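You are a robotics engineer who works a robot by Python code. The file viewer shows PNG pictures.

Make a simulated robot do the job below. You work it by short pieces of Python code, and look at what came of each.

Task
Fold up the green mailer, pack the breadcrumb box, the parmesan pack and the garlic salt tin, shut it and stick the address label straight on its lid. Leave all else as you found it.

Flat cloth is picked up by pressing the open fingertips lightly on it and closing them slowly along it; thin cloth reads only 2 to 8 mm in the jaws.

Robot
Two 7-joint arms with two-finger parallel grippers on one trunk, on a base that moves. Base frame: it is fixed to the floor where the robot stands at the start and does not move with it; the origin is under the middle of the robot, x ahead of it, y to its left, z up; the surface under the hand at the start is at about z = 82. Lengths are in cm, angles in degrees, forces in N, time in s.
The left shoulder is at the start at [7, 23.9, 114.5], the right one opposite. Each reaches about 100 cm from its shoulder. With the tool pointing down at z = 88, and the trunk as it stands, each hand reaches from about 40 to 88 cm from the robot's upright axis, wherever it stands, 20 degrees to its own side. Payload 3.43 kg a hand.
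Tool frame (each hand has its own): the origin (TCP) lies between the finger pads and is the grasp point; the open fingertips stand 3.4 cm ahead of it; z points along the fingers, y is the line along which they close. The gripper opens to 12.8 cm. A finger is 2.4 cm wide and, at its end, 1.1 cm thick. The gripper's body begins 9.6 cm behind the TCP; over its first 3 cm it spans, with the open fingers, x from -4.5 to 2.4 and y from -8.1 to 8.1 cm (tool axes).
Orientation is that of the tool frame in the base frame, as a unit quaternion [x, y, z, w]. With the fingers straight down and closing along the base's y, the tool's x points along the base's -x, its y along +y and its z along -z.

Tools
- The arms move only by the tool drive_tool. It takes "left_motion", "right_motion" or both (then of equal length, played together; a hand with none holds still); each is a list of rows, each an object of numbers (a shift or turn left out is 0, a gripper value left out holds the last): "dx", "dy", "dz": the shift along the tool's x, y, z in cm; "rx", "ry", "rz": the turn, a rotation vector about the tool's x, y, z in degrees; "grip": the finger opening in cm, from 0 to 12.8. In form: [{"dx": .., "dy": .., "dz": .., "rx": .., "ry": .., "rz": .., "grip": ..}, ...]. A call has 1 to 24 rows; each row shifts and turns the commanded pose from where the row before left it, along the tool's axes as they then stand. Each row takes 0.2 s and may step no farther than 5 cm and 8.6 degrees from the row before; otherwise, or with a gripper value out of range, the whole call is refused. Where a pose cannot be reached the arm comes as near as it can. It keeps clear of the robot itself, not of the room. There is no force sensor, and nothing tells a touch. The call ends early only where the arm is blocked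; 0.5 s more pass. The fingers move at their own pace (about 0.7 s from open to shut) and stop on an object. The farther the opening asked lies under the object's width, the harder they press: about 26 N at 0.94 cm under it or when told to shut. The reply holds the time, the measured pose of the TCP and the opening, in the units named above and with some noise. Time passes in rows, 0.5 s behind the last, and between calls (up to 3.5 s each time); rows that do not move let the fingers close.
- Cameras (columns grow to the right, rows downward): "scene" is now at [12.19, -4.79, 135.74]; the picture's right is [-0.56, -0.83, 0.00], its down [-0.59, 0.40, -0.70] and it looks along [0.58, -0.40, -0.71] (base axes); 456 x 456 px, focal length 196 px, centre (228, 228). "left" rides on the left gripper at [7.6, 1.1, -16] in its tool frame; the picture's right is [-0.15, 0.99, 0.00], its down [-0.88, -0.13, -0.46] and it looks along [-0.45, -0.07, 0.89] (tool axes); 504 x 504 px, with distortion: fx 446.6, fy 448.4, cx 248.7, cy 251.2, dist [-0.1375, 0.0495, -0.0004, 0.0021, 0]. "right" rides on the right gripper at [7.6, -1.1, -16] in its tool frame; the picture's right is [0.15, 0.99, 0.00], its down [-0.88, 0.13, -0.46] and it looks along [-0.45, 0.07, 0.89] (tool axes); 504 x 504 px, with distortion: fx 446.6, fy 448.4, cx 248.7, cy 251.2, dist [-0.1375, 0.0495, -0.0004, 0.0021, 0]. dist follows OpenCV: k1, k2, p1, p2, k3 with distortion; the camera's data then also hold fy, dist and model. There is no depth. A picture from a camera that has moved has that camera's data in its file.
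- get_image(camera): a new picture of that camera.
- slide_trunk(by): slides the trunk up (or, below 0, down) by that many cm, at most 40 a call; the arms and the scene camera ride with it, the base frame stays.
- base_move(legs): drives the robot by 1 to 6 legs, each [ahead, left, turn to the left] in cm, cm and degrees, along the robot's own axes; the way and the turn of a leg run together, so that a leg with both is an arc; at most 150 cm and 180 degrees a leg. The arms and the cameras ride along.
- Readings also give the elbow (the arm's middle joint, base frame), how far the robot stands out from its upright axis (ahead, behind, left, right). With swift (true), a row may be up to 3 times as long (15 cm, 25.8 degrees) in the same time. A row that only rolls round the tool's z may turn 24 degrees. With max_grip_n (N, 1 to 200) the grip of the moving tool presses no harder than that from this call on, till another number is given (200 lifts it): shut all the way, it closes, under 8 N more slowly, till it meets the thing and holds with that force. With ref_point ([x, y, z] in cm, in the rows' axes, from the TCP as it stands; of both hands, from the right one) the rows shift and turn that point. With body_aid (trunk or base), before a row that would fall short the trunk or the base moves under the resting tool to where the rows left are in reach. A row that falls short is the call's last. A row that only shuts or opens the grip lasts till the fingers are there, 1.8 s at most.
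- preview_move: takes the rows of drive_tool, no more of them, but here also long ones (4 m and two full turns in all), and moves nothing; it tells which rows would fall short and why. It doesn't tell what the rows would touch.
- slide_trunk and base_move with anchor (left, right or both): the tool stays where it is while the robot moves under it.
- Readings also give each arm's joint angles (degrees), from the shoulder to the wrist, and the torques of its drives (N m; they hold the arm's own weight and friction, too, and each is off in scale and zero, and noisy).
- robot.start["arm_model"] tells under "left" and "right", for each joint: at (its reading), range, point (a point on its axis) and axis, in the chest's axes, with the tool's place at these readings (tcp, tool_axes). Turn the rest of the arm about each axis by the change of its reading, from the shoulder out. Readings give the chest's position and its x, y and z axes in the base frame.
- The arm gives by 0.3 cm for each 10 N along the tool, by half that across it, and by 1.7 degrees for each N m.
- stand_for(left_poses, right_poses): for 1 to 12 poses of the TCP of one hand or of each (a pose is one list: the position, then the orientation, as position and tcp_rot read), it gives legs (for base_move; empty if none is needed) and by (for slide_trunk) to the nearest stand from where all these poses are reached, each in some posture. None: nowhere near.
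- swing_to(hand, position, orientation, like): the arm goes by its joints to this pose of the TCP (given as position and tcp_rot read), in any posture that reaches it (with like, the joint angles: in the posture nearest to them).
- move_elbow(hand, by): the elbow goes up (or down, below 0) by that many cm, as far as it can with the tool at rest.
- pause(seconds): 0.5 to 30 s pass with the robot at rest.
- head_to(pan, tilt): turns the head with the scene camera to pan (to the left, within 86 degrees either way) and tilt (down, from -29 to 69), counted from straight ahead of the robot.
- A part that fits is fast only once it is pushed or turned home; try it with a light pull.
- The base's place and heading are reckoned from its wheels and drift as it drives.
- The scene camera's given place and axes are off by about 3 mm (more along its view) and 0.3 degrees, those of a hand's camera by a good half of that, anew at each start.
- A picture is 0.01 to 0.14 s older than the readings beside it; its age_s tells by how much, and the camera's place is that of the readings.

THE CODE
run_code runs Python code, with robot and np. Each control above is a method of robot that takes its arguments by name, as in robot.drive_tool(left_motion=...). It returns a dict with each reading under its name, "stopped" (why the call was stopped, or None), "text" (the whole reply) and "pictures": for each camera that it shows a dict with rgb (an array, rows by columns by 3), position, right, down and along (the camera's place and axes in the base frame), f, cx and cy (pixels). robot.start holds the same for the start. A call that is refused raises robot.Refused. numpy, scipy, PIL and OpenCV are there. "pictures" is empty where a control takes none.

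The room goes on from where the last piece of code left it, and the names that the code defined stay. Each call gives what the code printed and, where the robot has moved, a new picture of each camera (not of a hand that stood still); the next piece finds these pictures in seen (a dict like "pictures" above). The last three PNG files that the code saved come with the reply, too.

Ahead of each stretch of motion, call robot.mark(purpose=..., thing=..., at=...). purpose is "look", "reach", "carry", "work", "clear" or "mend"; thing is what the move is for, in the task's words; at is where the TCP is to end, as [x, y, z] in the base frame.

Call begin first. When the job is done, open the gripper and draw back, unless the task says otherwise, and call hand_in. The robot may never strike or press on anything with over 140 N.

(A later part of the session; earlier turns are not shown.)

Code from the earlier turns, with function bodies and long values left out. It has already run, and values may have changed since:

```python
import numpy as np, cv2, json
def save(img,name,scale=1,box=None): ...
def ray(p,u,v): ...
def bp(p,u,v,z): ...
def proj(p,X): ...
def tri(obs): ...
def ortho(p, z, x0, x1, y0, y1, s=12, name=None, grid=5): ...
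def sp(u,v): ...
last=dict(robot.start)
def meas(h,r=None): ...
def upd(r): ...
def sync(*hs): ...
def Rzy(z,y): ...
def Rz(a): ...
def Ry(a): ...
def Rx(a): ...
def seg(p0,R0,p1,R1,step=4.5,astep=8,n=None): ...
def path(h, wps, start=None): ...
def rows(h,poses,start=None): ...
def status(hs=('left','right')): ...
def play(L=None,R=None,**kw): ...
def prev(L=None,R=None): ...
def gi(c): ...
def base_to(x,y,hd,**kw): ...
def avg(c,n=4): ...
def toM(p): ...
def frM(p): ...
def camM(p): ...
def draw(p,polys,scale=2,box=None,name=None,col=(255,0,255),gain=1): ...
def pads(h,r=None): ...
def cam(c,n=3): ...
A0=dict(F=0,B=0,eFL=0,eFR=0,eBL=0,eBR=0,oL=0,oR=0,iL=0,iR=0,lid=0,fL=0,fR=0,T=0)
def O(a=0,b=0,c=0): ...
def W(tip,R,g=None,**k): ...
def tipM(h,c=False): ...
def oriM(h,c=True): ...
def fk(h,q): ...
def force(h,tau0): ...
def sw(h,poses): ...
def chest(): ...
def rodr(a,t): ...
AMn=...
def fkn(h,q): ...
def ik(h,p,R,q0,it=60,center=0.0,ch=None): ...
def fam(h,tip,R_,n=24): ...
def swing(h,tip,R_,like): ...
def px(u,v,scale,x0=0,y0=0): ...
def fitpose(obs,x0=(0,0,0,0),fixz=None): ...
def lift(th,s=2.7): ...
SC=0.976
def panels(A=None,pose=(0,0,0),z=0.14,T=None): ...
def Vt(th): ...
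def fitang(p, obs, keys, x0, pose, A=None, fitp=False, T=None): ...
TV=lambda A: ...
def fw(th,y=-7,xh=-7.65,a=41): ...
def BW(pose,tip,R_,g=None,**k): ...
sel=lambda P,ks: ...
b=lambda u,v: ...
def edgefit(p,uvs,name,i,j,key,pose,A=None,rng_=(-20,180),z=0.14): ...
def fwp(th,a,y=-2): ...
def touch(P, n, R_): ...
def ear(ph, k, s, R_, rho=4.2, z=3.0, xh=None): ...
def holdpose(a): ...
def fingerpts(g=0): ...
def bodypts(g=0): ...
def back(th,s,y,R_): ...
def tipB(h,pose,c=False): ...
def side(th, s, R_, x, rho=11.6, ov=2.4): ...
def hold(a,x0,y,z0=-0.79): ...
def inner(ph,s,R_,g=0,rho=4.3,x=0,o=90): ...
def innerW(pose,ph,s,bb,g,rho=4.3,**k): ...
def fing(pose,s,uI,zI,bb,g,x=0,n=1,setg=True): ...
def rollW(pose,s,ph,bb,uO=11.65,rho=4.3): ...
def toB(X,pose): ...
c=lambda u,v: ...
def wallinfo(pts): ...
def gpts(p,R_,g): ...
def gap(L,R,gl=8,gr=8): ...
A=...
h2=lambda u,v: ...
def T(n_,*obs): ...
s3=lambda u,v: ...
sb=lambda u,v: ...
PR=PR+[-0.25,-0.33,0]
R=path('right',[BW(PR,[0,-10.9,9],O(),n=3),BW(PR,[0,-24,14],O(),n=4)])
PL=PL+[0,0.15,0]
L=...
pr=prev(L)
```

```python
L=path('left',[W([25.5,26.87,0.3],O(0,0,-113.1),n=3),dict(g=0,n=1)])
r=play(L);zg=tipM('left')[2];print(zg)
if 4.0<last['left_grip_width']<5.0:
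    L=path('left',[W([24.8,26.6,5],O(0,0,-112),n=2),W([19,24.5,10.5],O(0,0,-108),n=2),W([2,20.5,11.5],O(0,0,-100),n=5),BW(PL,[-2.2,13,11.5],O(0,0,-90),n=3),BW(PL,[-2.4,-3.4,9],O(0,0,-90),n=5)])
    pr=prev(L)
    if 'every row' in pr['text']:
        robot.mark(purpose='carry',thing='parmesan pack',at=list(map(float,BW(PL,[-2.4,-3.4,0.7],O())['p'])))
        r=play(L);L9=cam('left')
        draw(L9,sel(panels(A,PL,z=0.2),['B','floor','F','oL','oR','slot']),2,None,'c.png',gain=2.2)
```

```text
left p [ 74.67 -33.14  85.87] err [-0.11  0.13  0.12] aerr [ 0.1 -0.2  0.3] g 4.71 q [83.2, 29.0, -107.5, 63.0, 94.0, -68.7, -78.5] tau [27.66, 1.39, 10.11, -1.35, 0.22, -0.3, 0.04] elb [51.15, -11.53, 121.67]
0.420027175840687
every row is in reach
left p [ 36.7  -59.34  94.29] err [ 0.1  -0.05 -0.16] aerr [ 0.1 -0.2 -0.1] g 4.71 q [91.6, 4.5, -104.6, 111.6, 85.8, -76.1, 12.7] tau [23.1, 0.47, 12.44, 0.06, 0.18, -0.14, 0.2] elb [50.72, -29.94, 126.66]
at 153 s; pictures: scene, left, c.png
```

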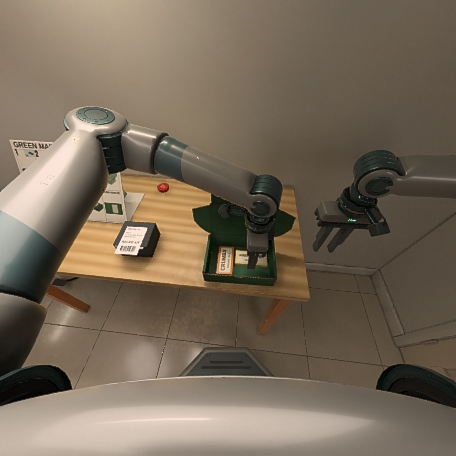

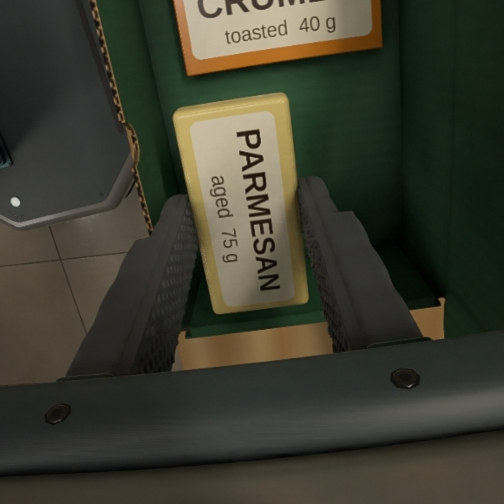

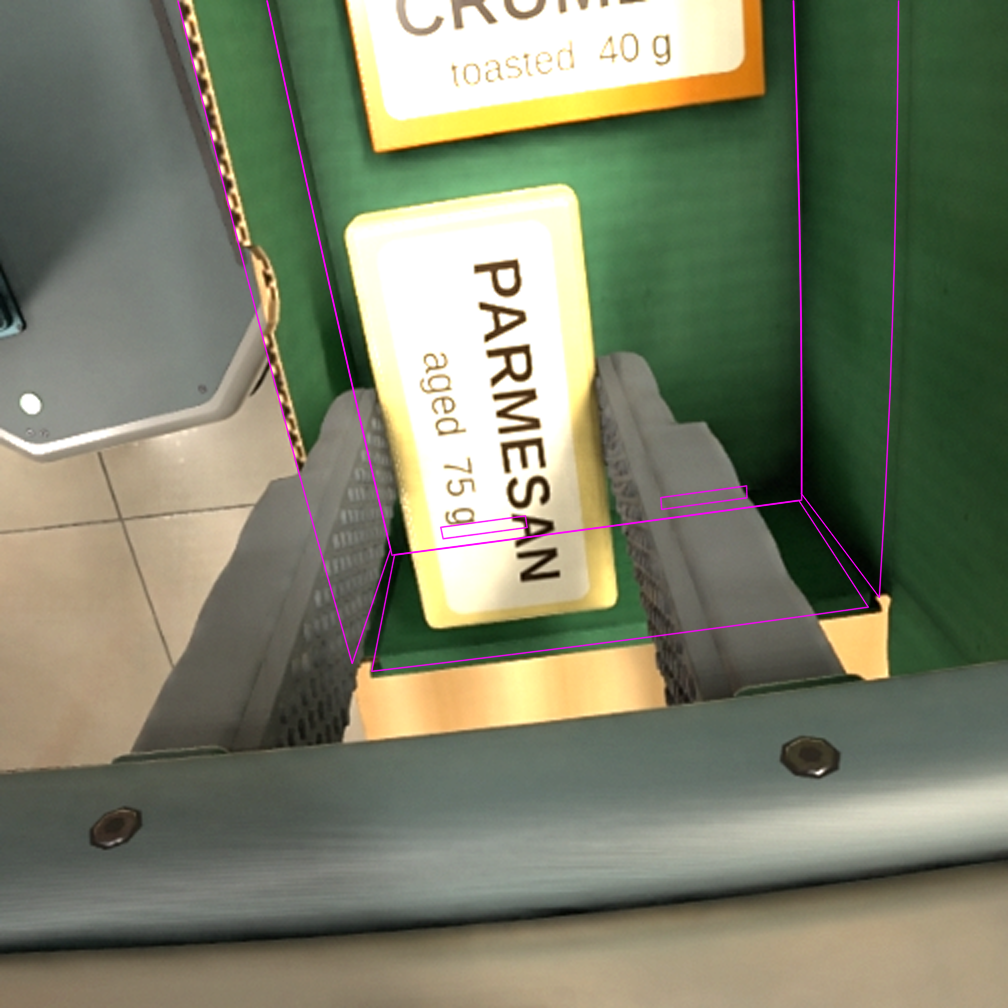

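```python
PL=PL+[0.22,0,0]
L=path('left',[BW(PL,[-2.35,-3.4,2.5],O(0,0,-90),n=3),BW(PL,[-2.35,-3.4,0.7],O(0,0,-90),n=2),dict(g=5.7,n=2)]);r=play(L)
L=path('left',[BW(PL,[-2.3,-3.4,9.5],O(0,0,-90),n=3),BW(PL,[-1.5,11,11.5],O(4,0,-62),8,n=4),W([3,22,11.5],O(10,0,-38),n=4),W([25,27.5,10.5],O(25,0,-8),n=6),W([37,30.5,5.5],O(30,0,0),n=4)])
print(sw('left',L));pr=prev(L)
if 'every row' in pr['text']:
    robot.mark(purpose='reach',thing='garlic salt tin',at=list(map(float,W([39.5,30.5,1],O(30))['p'])))
    r=play(L);L9=cam('left');S=cam('scene',6)
    ortho(L9,1.9,30,48,21,41,45,'c.png',grid=1)
```

```text
left p [ 36.7  -59.37  85.97] err [-0.16 -0.01 -0.18] aerr [ 0.2 -0.1 -0.1] g 5.67 q [84.1, 3.5, -109.9, 107.0, 77.8, -72.7, 11.7] tau [23.02, 0.45, 11.64, 1.46, 0.21, -0.23, 0.22] elb [50.38, -30.33, 120.49]
[51. 50. 50. 47. 45. 43. 41. 41. 40. 40. 40. 43. 45. 48. 50. 53. 56. 59.
 61. 64. 67.]
every row is in reach
left p [ 85.15 -32.15  90.58] err [-0.03  0.12  0.09] aerr [ 0.1 -0.2  0.2] g 7.95 q [82.7, 36.1, -100.8, 70.6, 67.0, -50.6, 46.3] tau [27.41, 1.28, 11.24, -0.83, -0.2, 0.19, 0.14] elb [49.93, -6.48, 120.77]
at 160 s; pictures: scene, left, c.png
```

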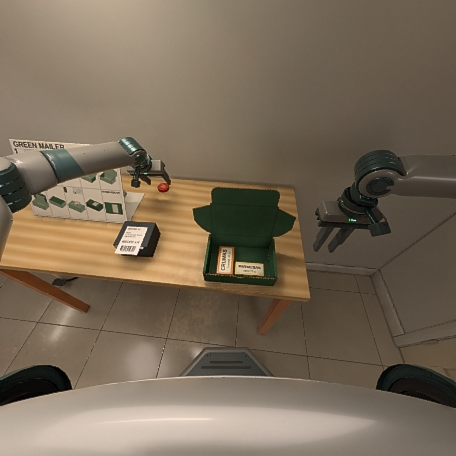

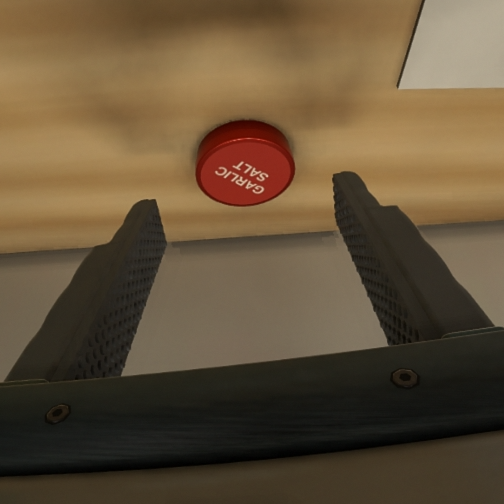

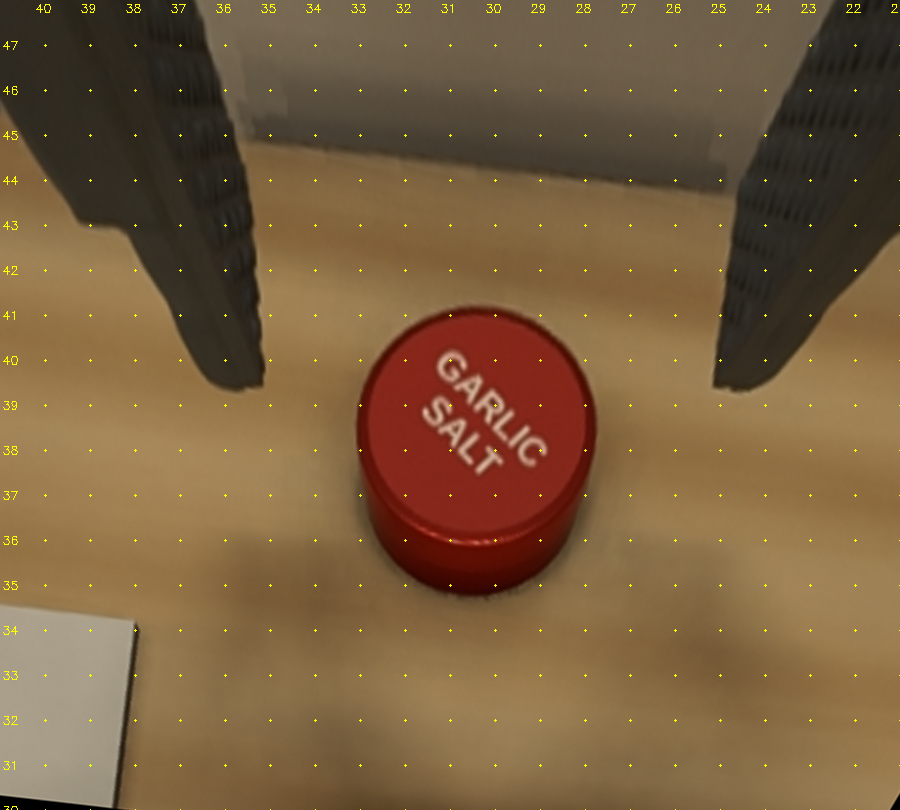

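```python
L=path('left',[W([39.25,30.4,0.8],O(30),n=3),dict(g=0,n=1)])
r=play(L);tg=tipM('left');print(tg)
if 4.7<last['left_grip_width']<5.8:
    L=path('left',[W([38,30.2,5],O(30),n=2),W([30,28.5,10.5],O(30),n=3),W([3,21,12],O(30,0,0),n=7),BW(PL,[1,10,12],O(30),n=4),BW(PL,[2.5,-3.6,9],O(30),n=4)])
    print(sw('left',L));pr=prev(L)
    if 'every row' in pr['text']:
        robot.mark(purpose='carry',thing='garlic salt tin',at=list(map(float,BW(PL,[4,-3.6,1.1],O(30))['p'])))
        r=play(L);L9=cam('left')
        draw(L9,sel(panels(A,PL,z=0.2),['B','floor','F','oL','oR','slot']),2,None,'c.png',gain=2.2)
```

```text
left p [ 87.3  -32.97  85.94] err [-0.03 -0.03  0.15] aerr [ 0.  -0.1  0.1] g 5.43 q [78.9, 31.2, -101.2, 59.8, 69.6, -45.5, 41.1] tau [27.37, 1.73, 10.88, -0.37, 0.0, 0.27, -0.01] elb [50.42, -9.58, 117.63]
[39.23606566 30.37345207  0.94967588]
[69. 68. 65. 62. 59. 55. 51. 47. 43. 40. 36. 32. 32. 32. 33. 34. 36. 39.
 41. 44.]
every row is in reach
left p [ 39.73 -60.67  93.87] err [-0.03 -0.06 -0.12] aerr [-0.  -0.2  0. ] g 5.43 q [78.6, 3.4, -100.5, 121.8, 46.7, -99.5, 113.7] tau [21.09, -1.28, 11.35, 1.79, -0.54, -0.33, 0.11] elb [49.81, -30.57, 117.62]
at 168 s; pictures: scene, left, c.png
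```

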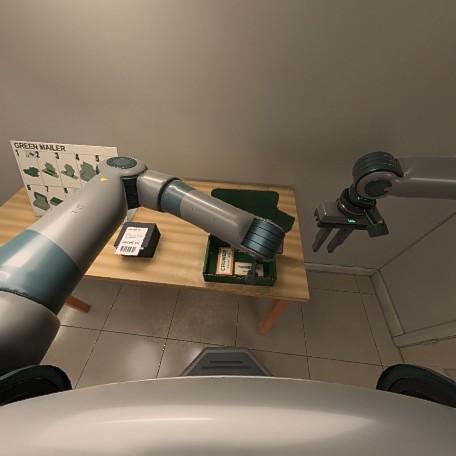

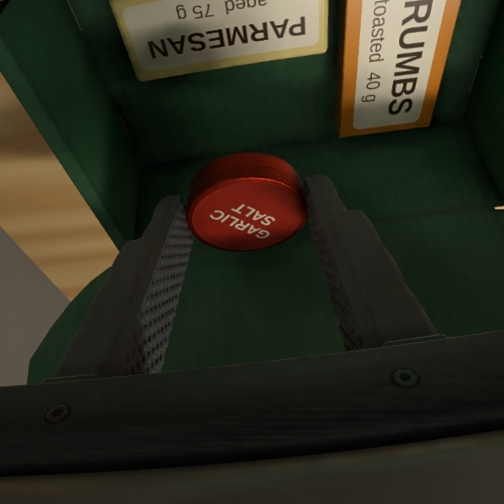

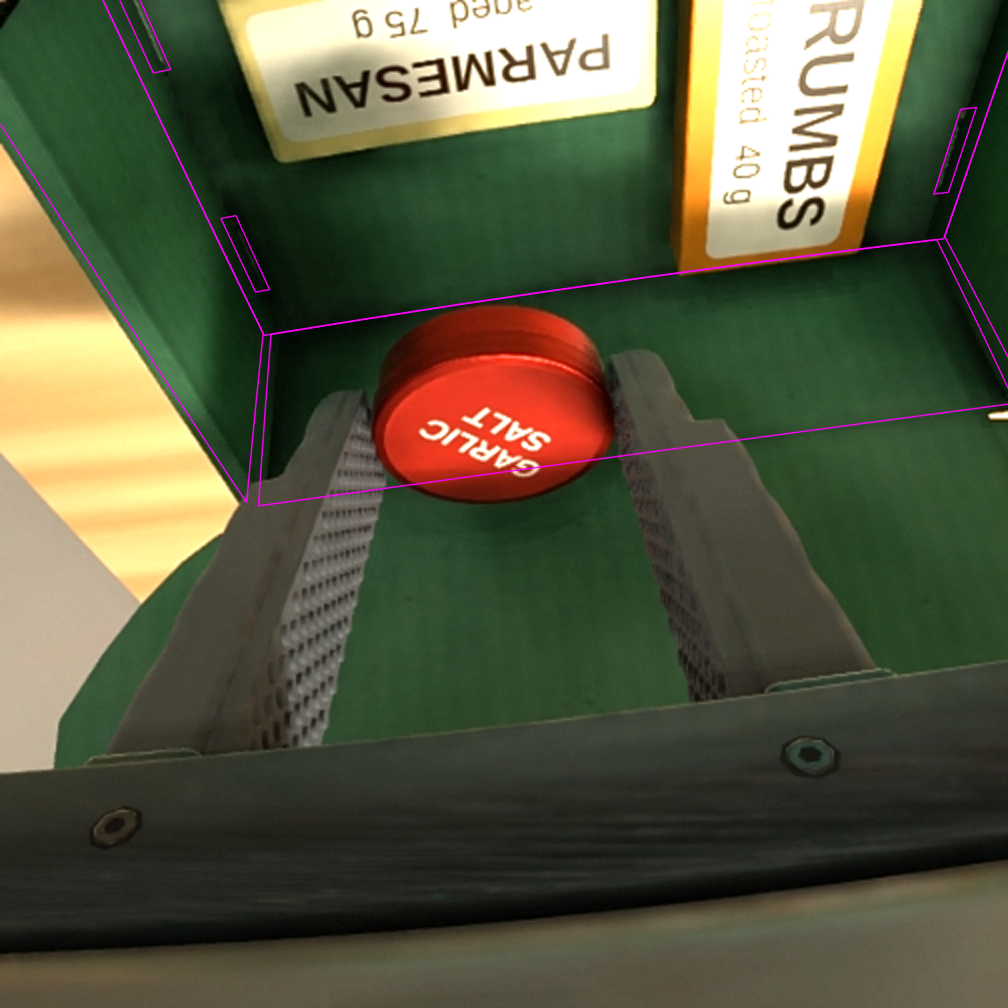

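```python
draw(L9,[],9,(40,0,170,170),'a.png',gain=3)
L=path('left',[BW(PL,[3.85,-3.6,3],O(30),n=3),BW(PL,[3.9,-3.6,1.25],O(30),n=2),dict(g=6.8,n=2)]);r=play(L)
PR=PL+[-.15,-.2,0]
LEAN=3.0
def flapW(pose,s,ph,z=15.3,g=None,rho=4.6,n=1,lean=None):
    t=np.radians(ph);p=np.array([7.37-rho*np.sin(t),s*(10.44+rho*np.cos(t)),z]);Rl=Ry(LEAN if lean is None else lean)
    return BW(pose,Rl.apply(p-[7.37,0,0.14])+[7.37,0,0.14],Rl*O(0,0,s*(ph-90)),g,n=n)
L=path('left',[BW(PL,[2,-3.5,9],O(26),n=3),BW(PL,[0.5,6,17],O(12,0,-35),4,n=5),BW(PL,[3.5,14.5,22.5],O(3,0,-68),n=5),flapW(PL,1,0,22.5,n=3)])
R=path('right',[dict(n=5),BW(PR,[1,-21,22],O(0,0,42),4,n=6),flapW(PR,-1,15,22.5,n=5)])
print(sw('left',L),sw('right',R),gap(L,R,4,4));pr=prev(L,R)
if 'every row' in pr['text']:
    robot.mark(purpose='reach',thing='side flaps of the lid',at=list(map(float,flapW(PL,1,0)['p'])))
    r=play(L,R);L9=cam('left');R9=cam('right');A.update(B=87)
    draw(L9,sel(panels(A,PL,z=0.2),['B','F','oL','lid','fL','T']),2,None,'b.png',gain=2)
    draw(R9,sel(panels(A,PR,z=0.2),['B','F','oR','lid','fR','T']),2,None,'c.png',gain=1.6)
```

```text
left p [ 41.17 -61.08  86.1 ] err [ 0.09 -0.   -0.14] aerr [ 0.2 -0.2  0.1] g 6.82 q [73.1, 3.8, -107.4, 114.5, 38.5, -92.5, 112.2] tau [21.8, -1.04, 11.03, 3.12, -0.42, -0.41, 0.23] elb [48.64, -29.72, 113.33]
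[47. 46. 45. 43. 43. 42. 42. 42. 42. 43. 43. 44. 46. 48. 51. 53.] [38. 38. 38. 38. 38. 38. 38. 38. 39. 39. 39. 41. 42. 44. 46. 47.] [ 8.9  7.9  7.8  9.4 11.  12.1 13.1 13.9 14.8 16.  17.3 18.3 19.4 19.3
 19.4 19.6]
every row is in reach
left p [ 53.52 -45.83 107.99] err [ 0.05 -0.13  0.08] aerr [ 0.3 -0.3  0.2] g 4.0 q [94.9, 28.0, -88.9, 104.3, 97.5, -93.3, -17.9] tau [24.5, 1.3, 12.24, -0.45, 0.26, -0.28, 0.09] elb [51.71, -12.28, 130.22]
right p [ 41.86 -73.6  108.03] err [-0.27  0.05  0.05] aerr [-0.3  0.   0. ] g 4.04 q [103.3, 43.6, -99.4, 115.9, 101.0, -86.5, 0.7] tau [29.56, -2.35, 9.1, -0.28, -0.32, 0.49, 0.23] elb [21.12, -99.81, 133.83]
at 175 s; pictures: scene, right, left, a.png, b.png, c.png
```

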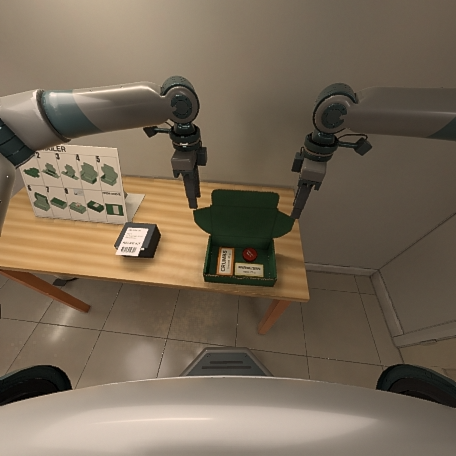

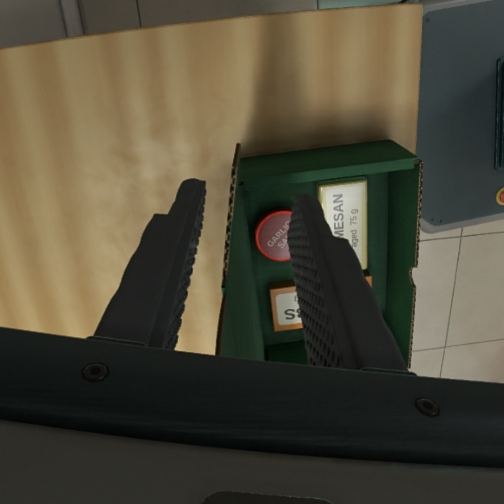

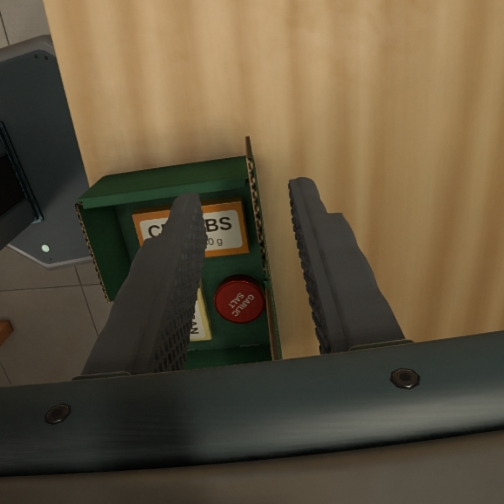

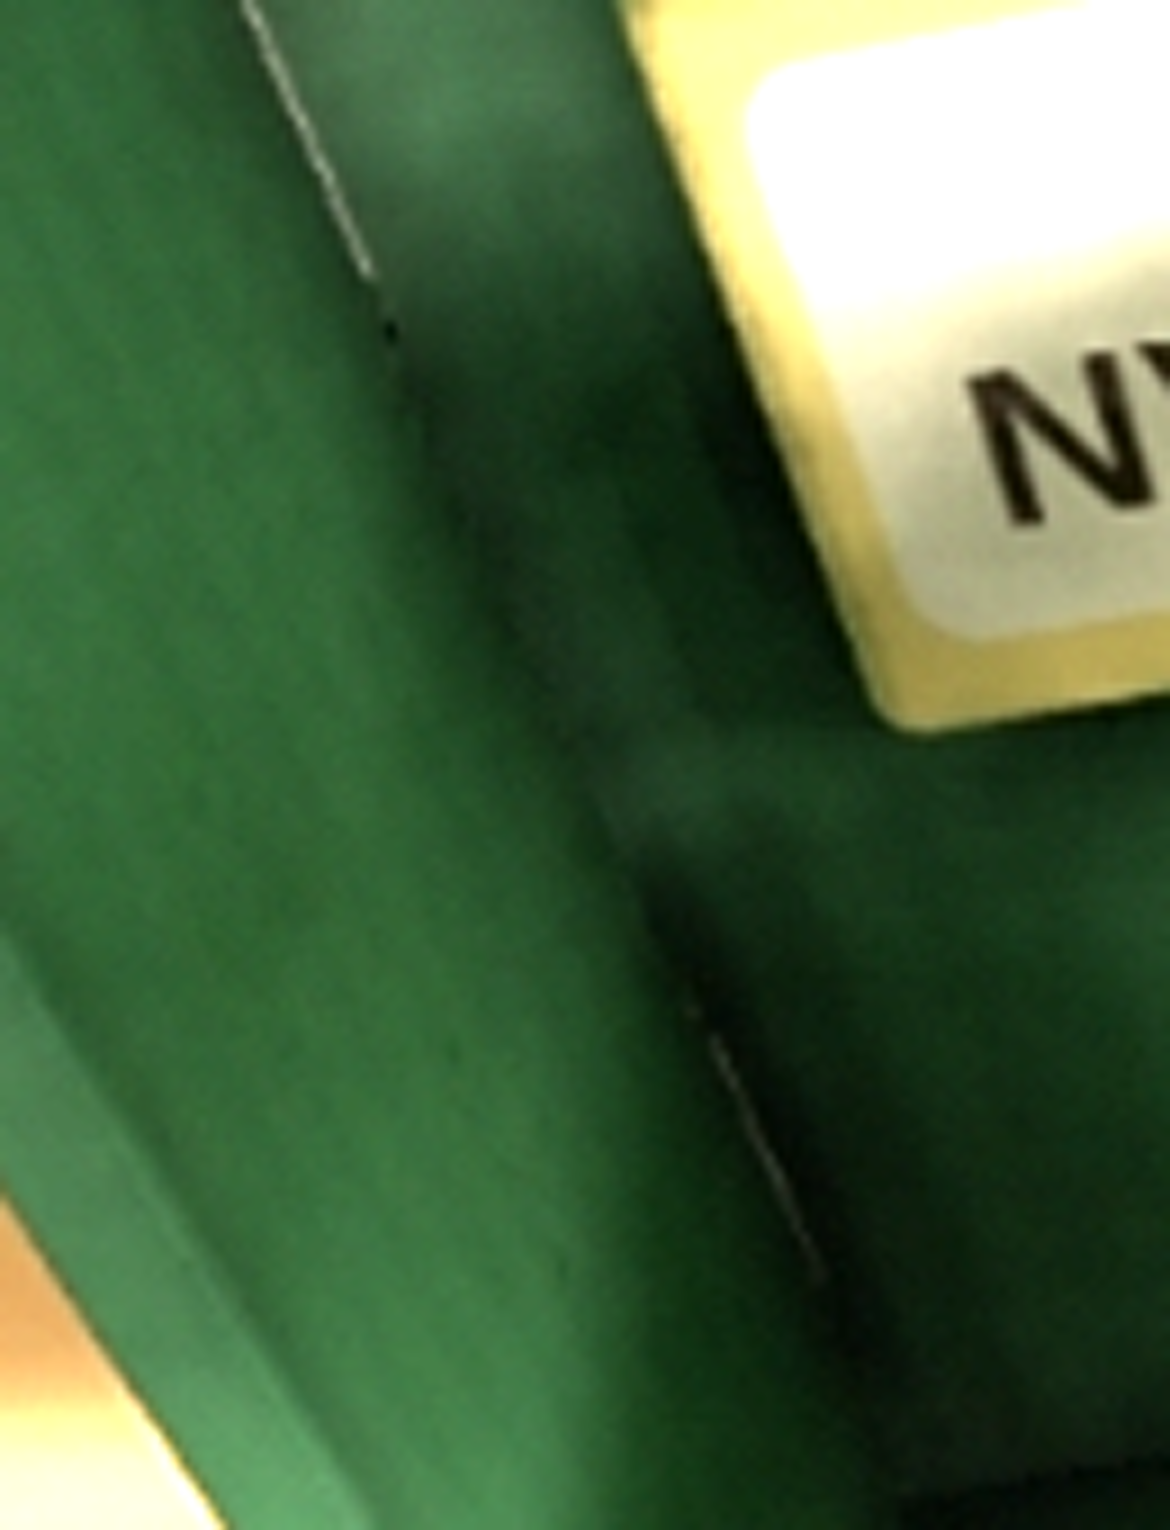

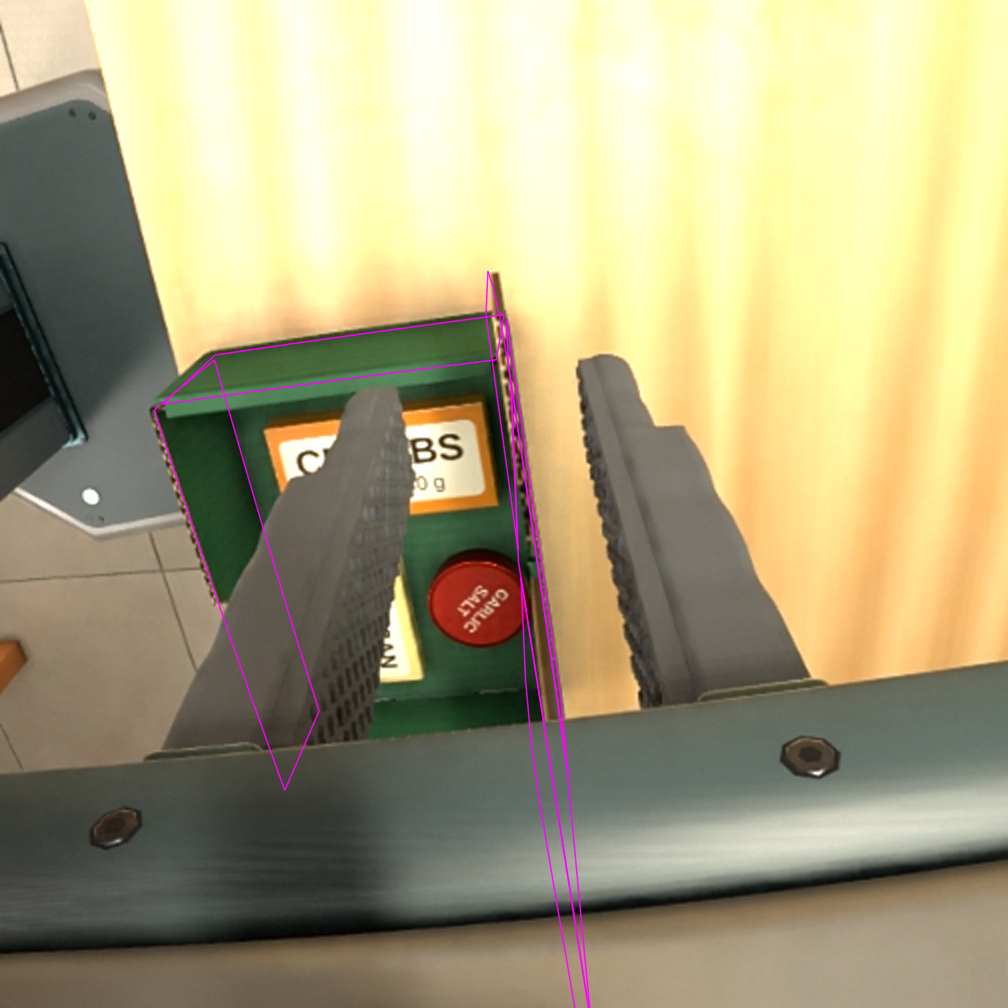

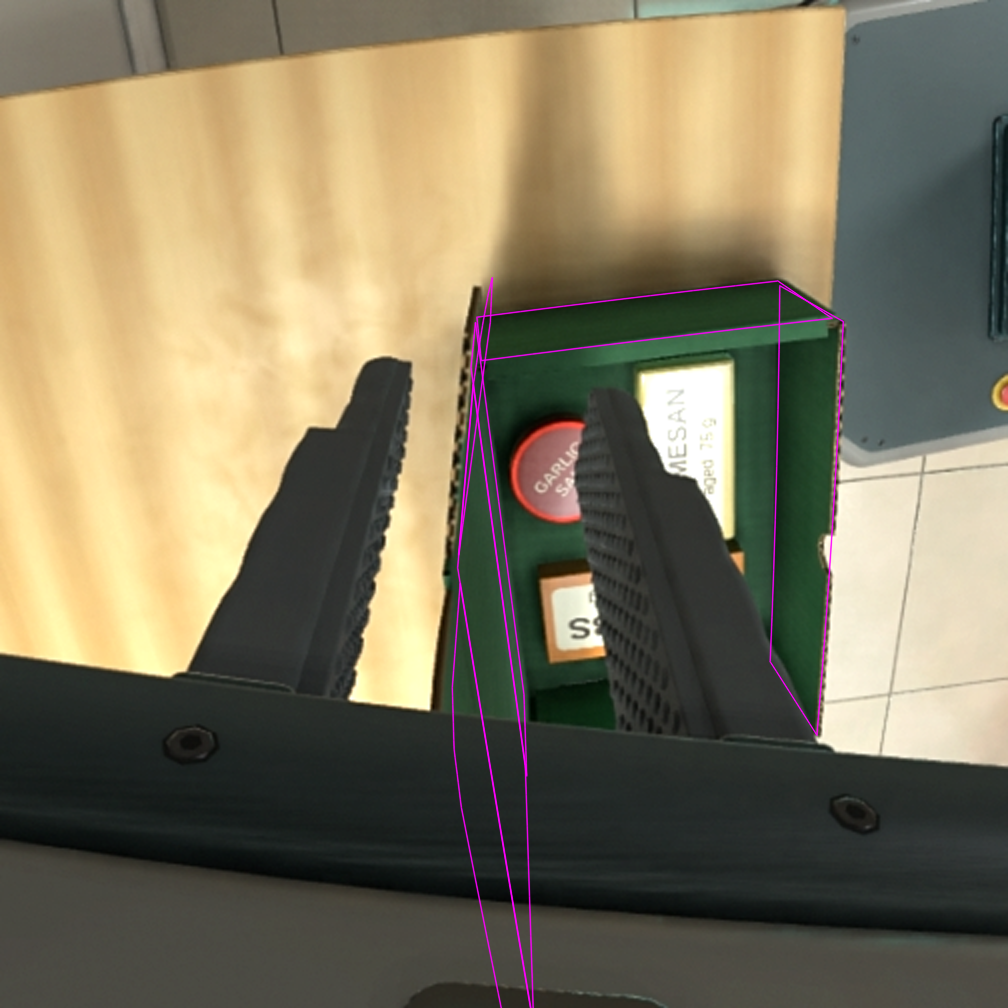

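```python
print(A, PL, PR, LEAN)
status()
```

```text
{'B': 87, 'F': 86, 'eFR': 90, 'eBR': 90, 'fR': 15, 'oR': 90, 'iR': 180, 'eBL': 90, 'eFL': 90, 'oL': 90, 'iL': 180} [-1.83868596 -4.87525453 -4.7296879 ] [-1.98868596 -5.07525453 -4.7296879 ] 3.0
left p [ 53.52 -45.83 107.99] err [ 0.05 -0.13  0.08] aerr [ 0.3 -0.3  0.2] g 4.0 q [94.9, 28.0, -88.9, 104.3, 97.5, -93.3, -17.9] tau [24.5, 1.3, 12.24, -0.45, 0.26, -0.28, 0.09] elb [51.71, -12.28, 130.22]
right p [ 41.86 -73.6  108.03] err [-0.27  0.05  0.05] aerr [-0.3  0.   0. ] g 4.04 q [103.3, 43.6, -99.4, 115.9, 101.0, -86.5, 0.7] tau [29.56, -2.35, 9.1, -0.28, -0.32, 0.49, 0.23] elb [21.12, -99.81, 133.83]
at 175 s; pictures: none, as the robot has not moved
```

```python
ps=cam('scene',4);pl=cam('left',3);pr_=cam('right',3)
draw(ps,[],3,(80,100,400,420),'s.png')
draw(pl,[],2,None,'l.png');draw(pr_,[],2,None,'r.png')
```

```text
at 175 s; pictures: s.png, l.png, r.png
```

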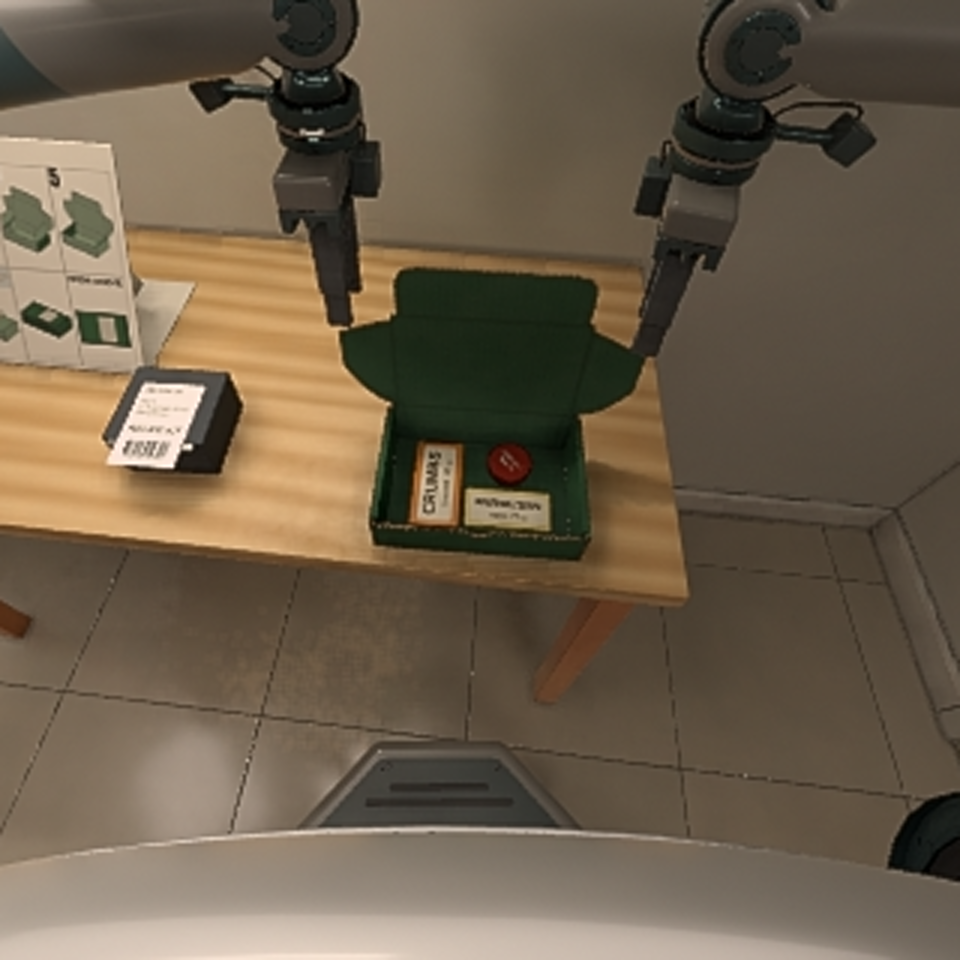

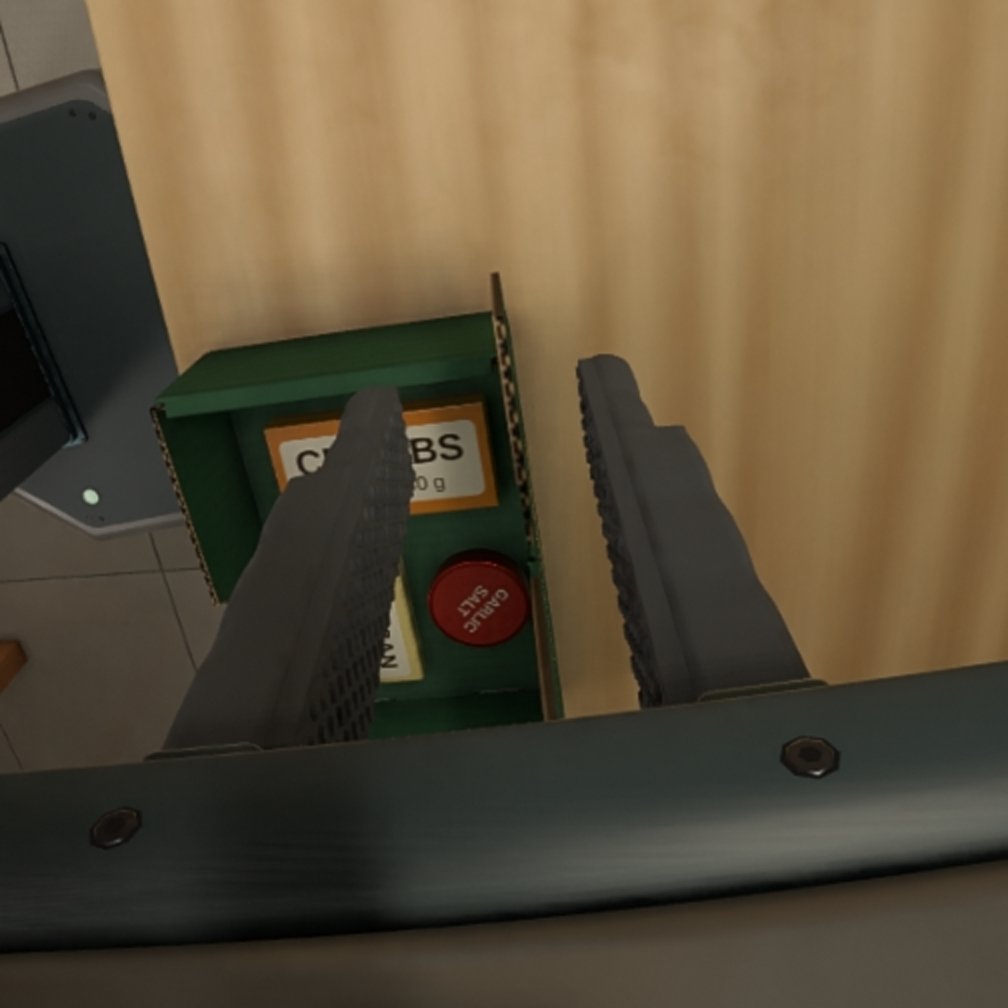

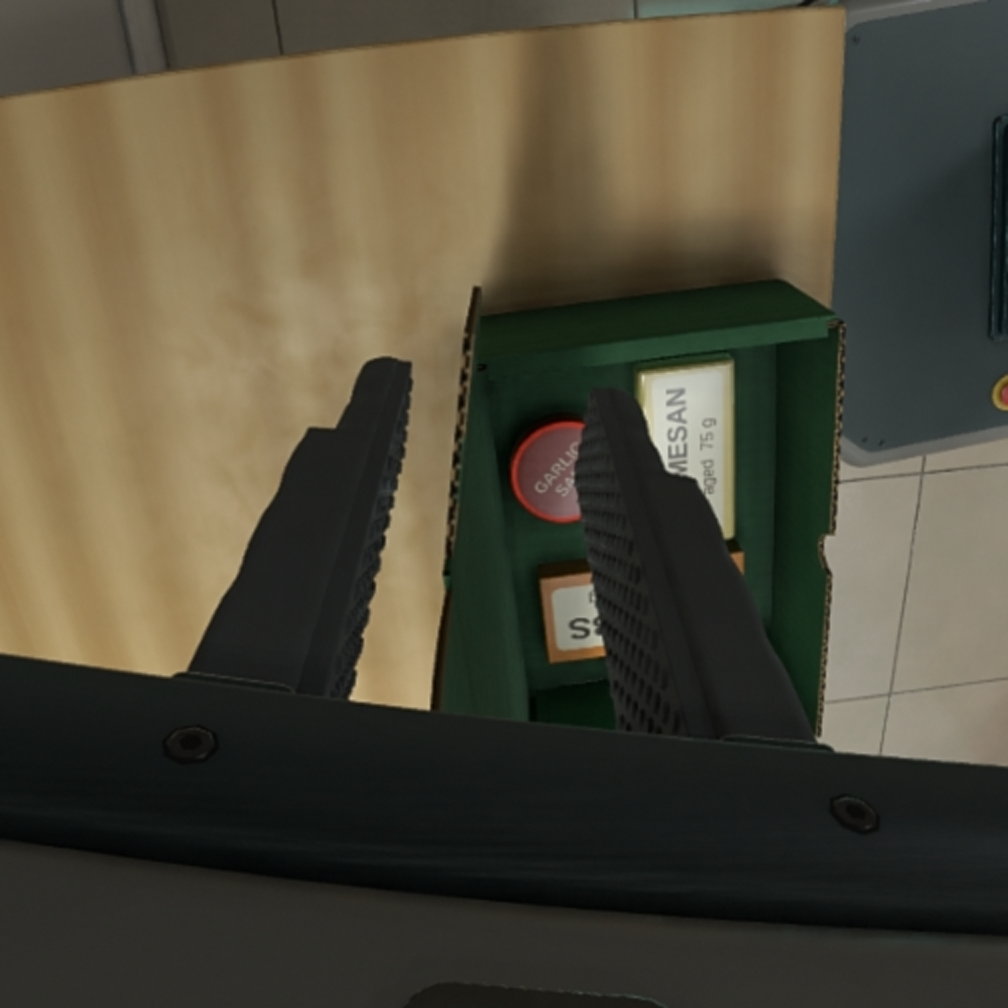

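```python
A2=dict(A);A2['B']=86.6
draw(pl,sel(panels(A2,PL),['fL','lid','T','oL','F']),4,(150,110,350,330),'l.png',gain=1.5)
A3=dict(A);A3['B']=86.2;A3['fR']=14
draw(pr_,sel(panels(A3,PR),['fR','lid','T','oR','F']),4,(150,110,350,330),'r.png',gain=1.8)
draw(ps,sel(panels(A2,PL+[0.1,0.4,0]),['fR','fL','lid','T','oR','oL','F']),7,(185,180,305,295),'s.png',gain=1.8)
print(A0,SC)
```

```text
{'F': 0, 'B': 0, 'eFL': 0, 'eFR': 0, 'eBL': 0, 'eBR': 0, 'oL': 0, 'oR': 0, 'iL': 0, 'iR': 0, 'lid': 0, 'fL': 0, 'fR': 0, 'T': 0} 0.976
at 175 s; pictures: l.png, r.png, s.png
```

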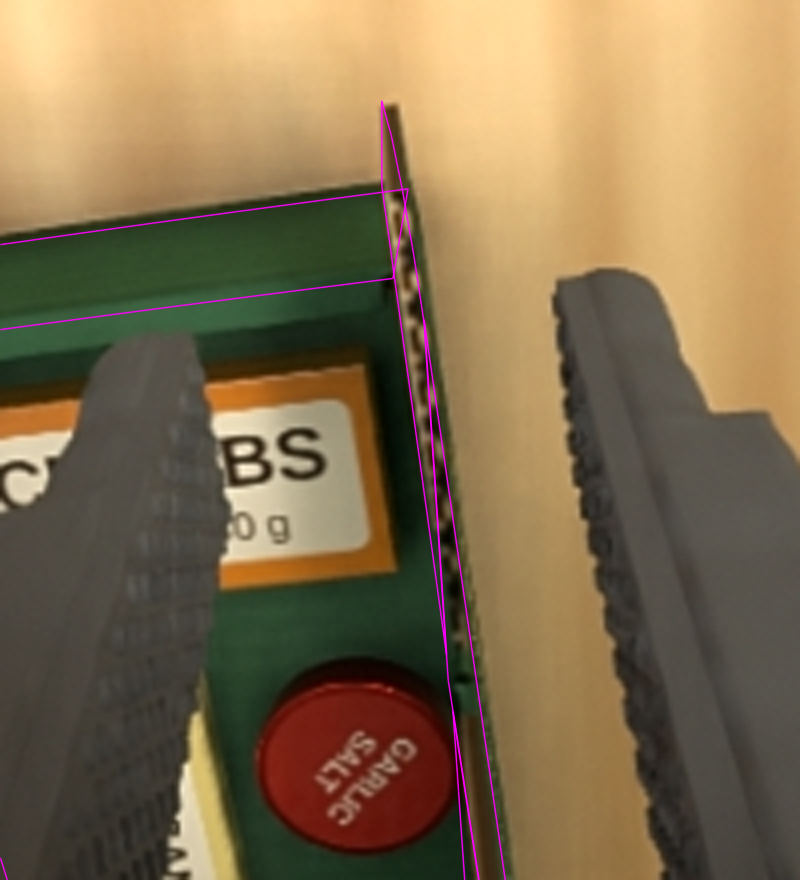

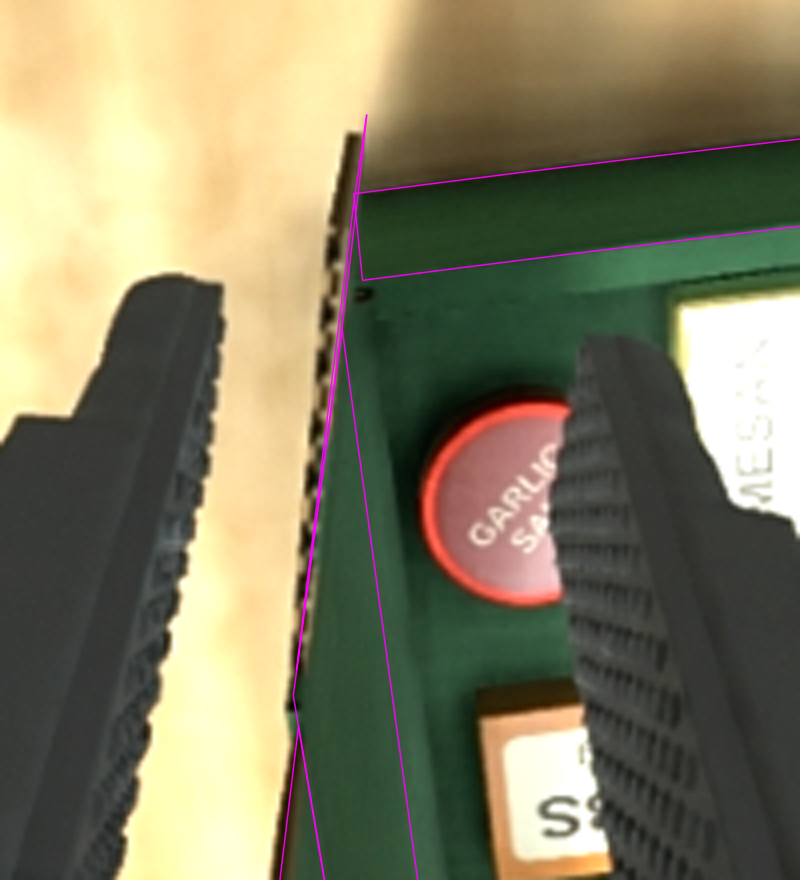

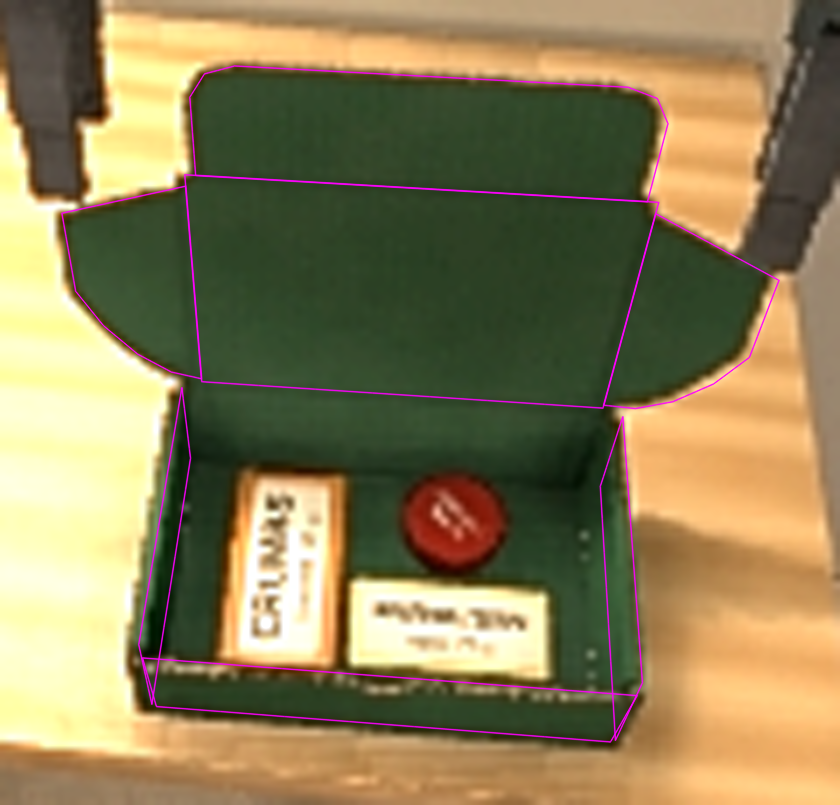

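```python
PR=PR+[0,0.17,0]
fl=lambda ph,z=15.3,g=None,n=1,rho=5.0: flapW(PL,1,ph,z,g,rho,n,3.7)
fr=lambda ph,z=15.3,g=None,n=1,rho=5.0: flapW(PR,-1,ph,z,g,rho,n,4.1)
for a in (90,100,110,120,135,151):
    print(a,[float(gap([[fl(a)['p'],fl(a)['R'],0]],[[fr(b)['p'],fr(b)['R'],0]],0.3,0.3)[0]) for b in (15,45,60,75,85,95,105,120,135,151)])
```

```text
90 [13.3, 10.2, 9.1, 8.3, 8.0, 7.3, 6.2, 5.1, 2.1, 0.3]
100 [12.0, 9.1, 8.3, 7.7, 7.2, 6.1, 5.1, 4.4, 2.5, 1.0]
110 [11.2, 8.0, 7.0, 6.7, 6.2, 5.4, 4.1, 3.4, 2.1, 0.9]
120 [10.9, 7.5, 6.2, 5.5, 5.4, 4.8, 4.0, 1.0, 0.3, 0.2]
135 [7.5, 5.6, 5.1, 3.9, 2.6, 2.3, 2.8, 0.4, 0.4, 0.7]
151 [5.4, 2.1, 1.6, 1.0, 0.7, 0.8, 1.0, 0.3, 0.6, 0.7]
at 175 s; pictures: none, as the robot has not moved
```

```python
def lidT(lam,lean=3.7):
    # lam: lid angle from shut (deg); returns crease point (box frame) and rotation of the upright-lid frame
    H=Ry(lean).apply([0,0,6.73])+[7.37,0,0.14];Rl=Ry(lam-90);return H+Rl.apply([0,0,14.5]),Rl,H
def tuckW(pose,T,rho=2.6,y=4,b=-35,c=90,g=None,n=1,lam=93.7,off=0):
    C,Rl,H=lidT(lam);Rt=Rl*Ry(-T)
    return BW(pose,C+[0,y,0]+Rt.apply([0,0,rho])+(Rt*O(0,b,c)).apply([0,0,-off]),Rt*O(0,b,c),g,n=n)
def chain(h,wps,q0=None):
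    q=np.array(last[h+'_joint angles'] if q0 is None else q0,float);lim=AMn[h]['lim']
    for w in wps:
        q,e,el=ik(h,w['p'],w['R'],q,it=30,center=0.1)
        print('  q',q.round(0).astype(int),'e %.2f'%e,'mar %d'%np.minimum(q-lim[:,0],lim[:,1]-q).min(),'elb',el.round(0),'sw',sw(h,[[w['p'],w['R'],0]]))
    return q
print('R flap, holder')
q=chain('right',[fr(14),fr(60),fr(100),fr(151),fr(100),BW(PR,[0,-14,12],O(0,10,50)),BW(PR,[0,-12,7],O(0,17,90))])
print('L flap')
q=chain('left',[fl(0),fl(50),fl(100),fl(151),fl(100)])
for b,c in((-35,90),(-35,-90),(-20,-90),(0,-90)):
    print('tuck',b,c)
    chain('left',[BW(PL,[3,8,28],O(0,b/2,c/2))]+[tuckW(PL,T,b=b,c=c) for T in(0,25,50,75,100,60)],q)
```

```text
R flap, holder
  q [  94   44 -100  115   94  -83   -2] e 0.00 mar 29 elb [ -8. -51.  47.] sw [48.]
  q [ 94  42 -99 120  93 -83  51] e 0.00 mar 24 elb [ -8. -50.  47.] sw [45.]
  q [ 94  38 -99 119  94 -83  95] e 0.00 mar 24 elb [ -6. -47.  47.] sw [45.]
  q [  94   32 -100  113   95  -82  145] e 0.00 mar 26 elb [ -4. -44.  47.] sw [49.]
  q [ 94  38 -99 119  94 -83  95] e 0.00 mar 24 elb [ -6. -47.  47.] sw [45.]
  q [ 86  53 -96 131  83 -75  34] e 0.00 mar 12 elb [-13. -56.  42.] sw [38.]
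  q [ 76  54 -94 129  76 -67 -10] e 0.00 mar 15 elb [-15. -56.  38.] sw [40.]
L flap
  q [ 91  28 -96 104  93 -86 -19] e 0.00 mar 28 elb [-2. 41. 45.] sw [53.]
  q [ 93  27 -98 110  94 -84  38] e 0.00 mar 31 elb [-2. 41. 46.] sw [50.]
  q [ 94  22 -99 110  95 -82  92] e 0.00 mar 32 elb [-1. 37. 47.] sw [50.]
  q [  95   17 -100  103   96  -81  141] e 0.00 mar 30 elb [ 1. 33. 48.] sw [53.]
  q [ 94  22 -99 110  95 -82  92] e 0.00 mar 32 elb [-1. 37. 47.] sw [50.]
tuck -35 90
  q [101  32 -89 116 104 -75 124] e 0.00 mar 27 elb [-4. 44. 52.] sw [47.]
  q [ 92  33 -91 104 110 -59 153] e 0.00 mar 18 elb [-4. 45. 46.] sw [53.]
  q [ 82  38 -80 125  73 -60 168] e 0.00 mar 3 elb [-6. 48. 40.] sw [42.]
  q [ 50  32 -55 139  38 -77 156] e 0.00 mar 4 elb [-11.  45.  22.] sw [34.]
  q [ 24  28 -47 143  10 -63 132] e 0.00 mar 1 elb [-24.  42.  10.] sw [32.]
  q [  5  25 -40 133  -8 -27 116] e 0.00 mar 10 elb [-35.  40.   5.] sw [37.]
  q [ 27  18 -34 142  28 -85 128] e 0.00 mar 1 elb [-20.  35.   9.] sw [32.]
tuck -35 -90
  q [ 98  32 -85 116 103 -78  35] e 0.00 mar 27 elb [-4. 44. 50.] sw [47.]
  q [ 82  32 -77 104 103 -69 -24] e 0.00 mar 39 elb [-4. 44. 40.] sw [53.]
  q [ 81  38 -80 125  73 -60 -12] e 0.00 mar 19 elb [-6. 48. 40.] sw [42.]
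  q [ 71  39 -81 139  34 -63  -4] e 0.00 mar 4 elb [-8. 49. 34.] sw [34.]
  q [ 54  40 -83 143  -6 -62 -11] e 0.00 mar 1 elb [-13.  49.  24.] sw [32.]
  q [ 35  40 -79 133 -48 -46  -9] e 0.00 mar 10 elb [-21.  49.  17.] sw [37.]
  q [ 60  39 -76 142  19 -66 -11] e 0.00 mar 1 elb [-10.  48.  28.] sw [32.]
tuck -20 -90
  q [101  27 -88 114 103 -82  37] e 0.00 mar 29 elb [-3. 41. 53.] sw [48.]
  q [ 91  25 -84 101 102 -78 -18] e 0.00 mar 37 elb [-1. 39. 46.] sw [54.]
  q [ 93  29 -89 124  72 -71   0] e 0.00 mar 19 elb [-2. 42. 47.] sw [42.]
  q [ 87  28 -96 141  34 -82  14] e 0.00 mar 3 elb [-2. 41. 42.] sw [33.]
  q [  68   27 -101  144  -11  -94    3] e 0.53 mar 0 elb [-5. 41. 29.] sw [31.]
  q [ 47  31 -99 134 -53 -79  -6] e 0.00 mar 10 elb [-14.  43.  18.] sw [37.]
  q [ 62  27 -78 144  15 -95  -7] e 0.12 mar 0 elb [-6. 40. 27.] sw [31.]
tuck 0 -90
  q [106  21 -93 111 105 -87  40] e 0.00 mar 27 elb [-2. 36. 56.] sw [49.]
  q [100  13 -95  95 103 -88 -14] e 0.00 mar 27 elb [ 0. 31. 52.] sw [57.]
  q [ 106   15 -100  118   79  -81   10] e 0.00 mar 25 elb [-1. 32. 56.] sw [45.]
  q [ 107    8 -111  135   50  -91   37] e 0.00 mar 9 elb [-0. 27. 56.] sw [36.]
  q [ 103   -7 -131  139   27 -115   59] e 0.17 mar 0 elb [ 0. 16. 52.] sw [34.]
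  q [  98  -23 -147  129   32 -115   89] e 10.08 mar 0 elb [-3.  6. 48.] sw [40.]
  q [ 113   -1 -124  138   41  -94   54] e 0.00 mar 5 elb [-1. 21. 60.] sw [35.]
at 175 s; pictures: none, as the robot has not moved
```

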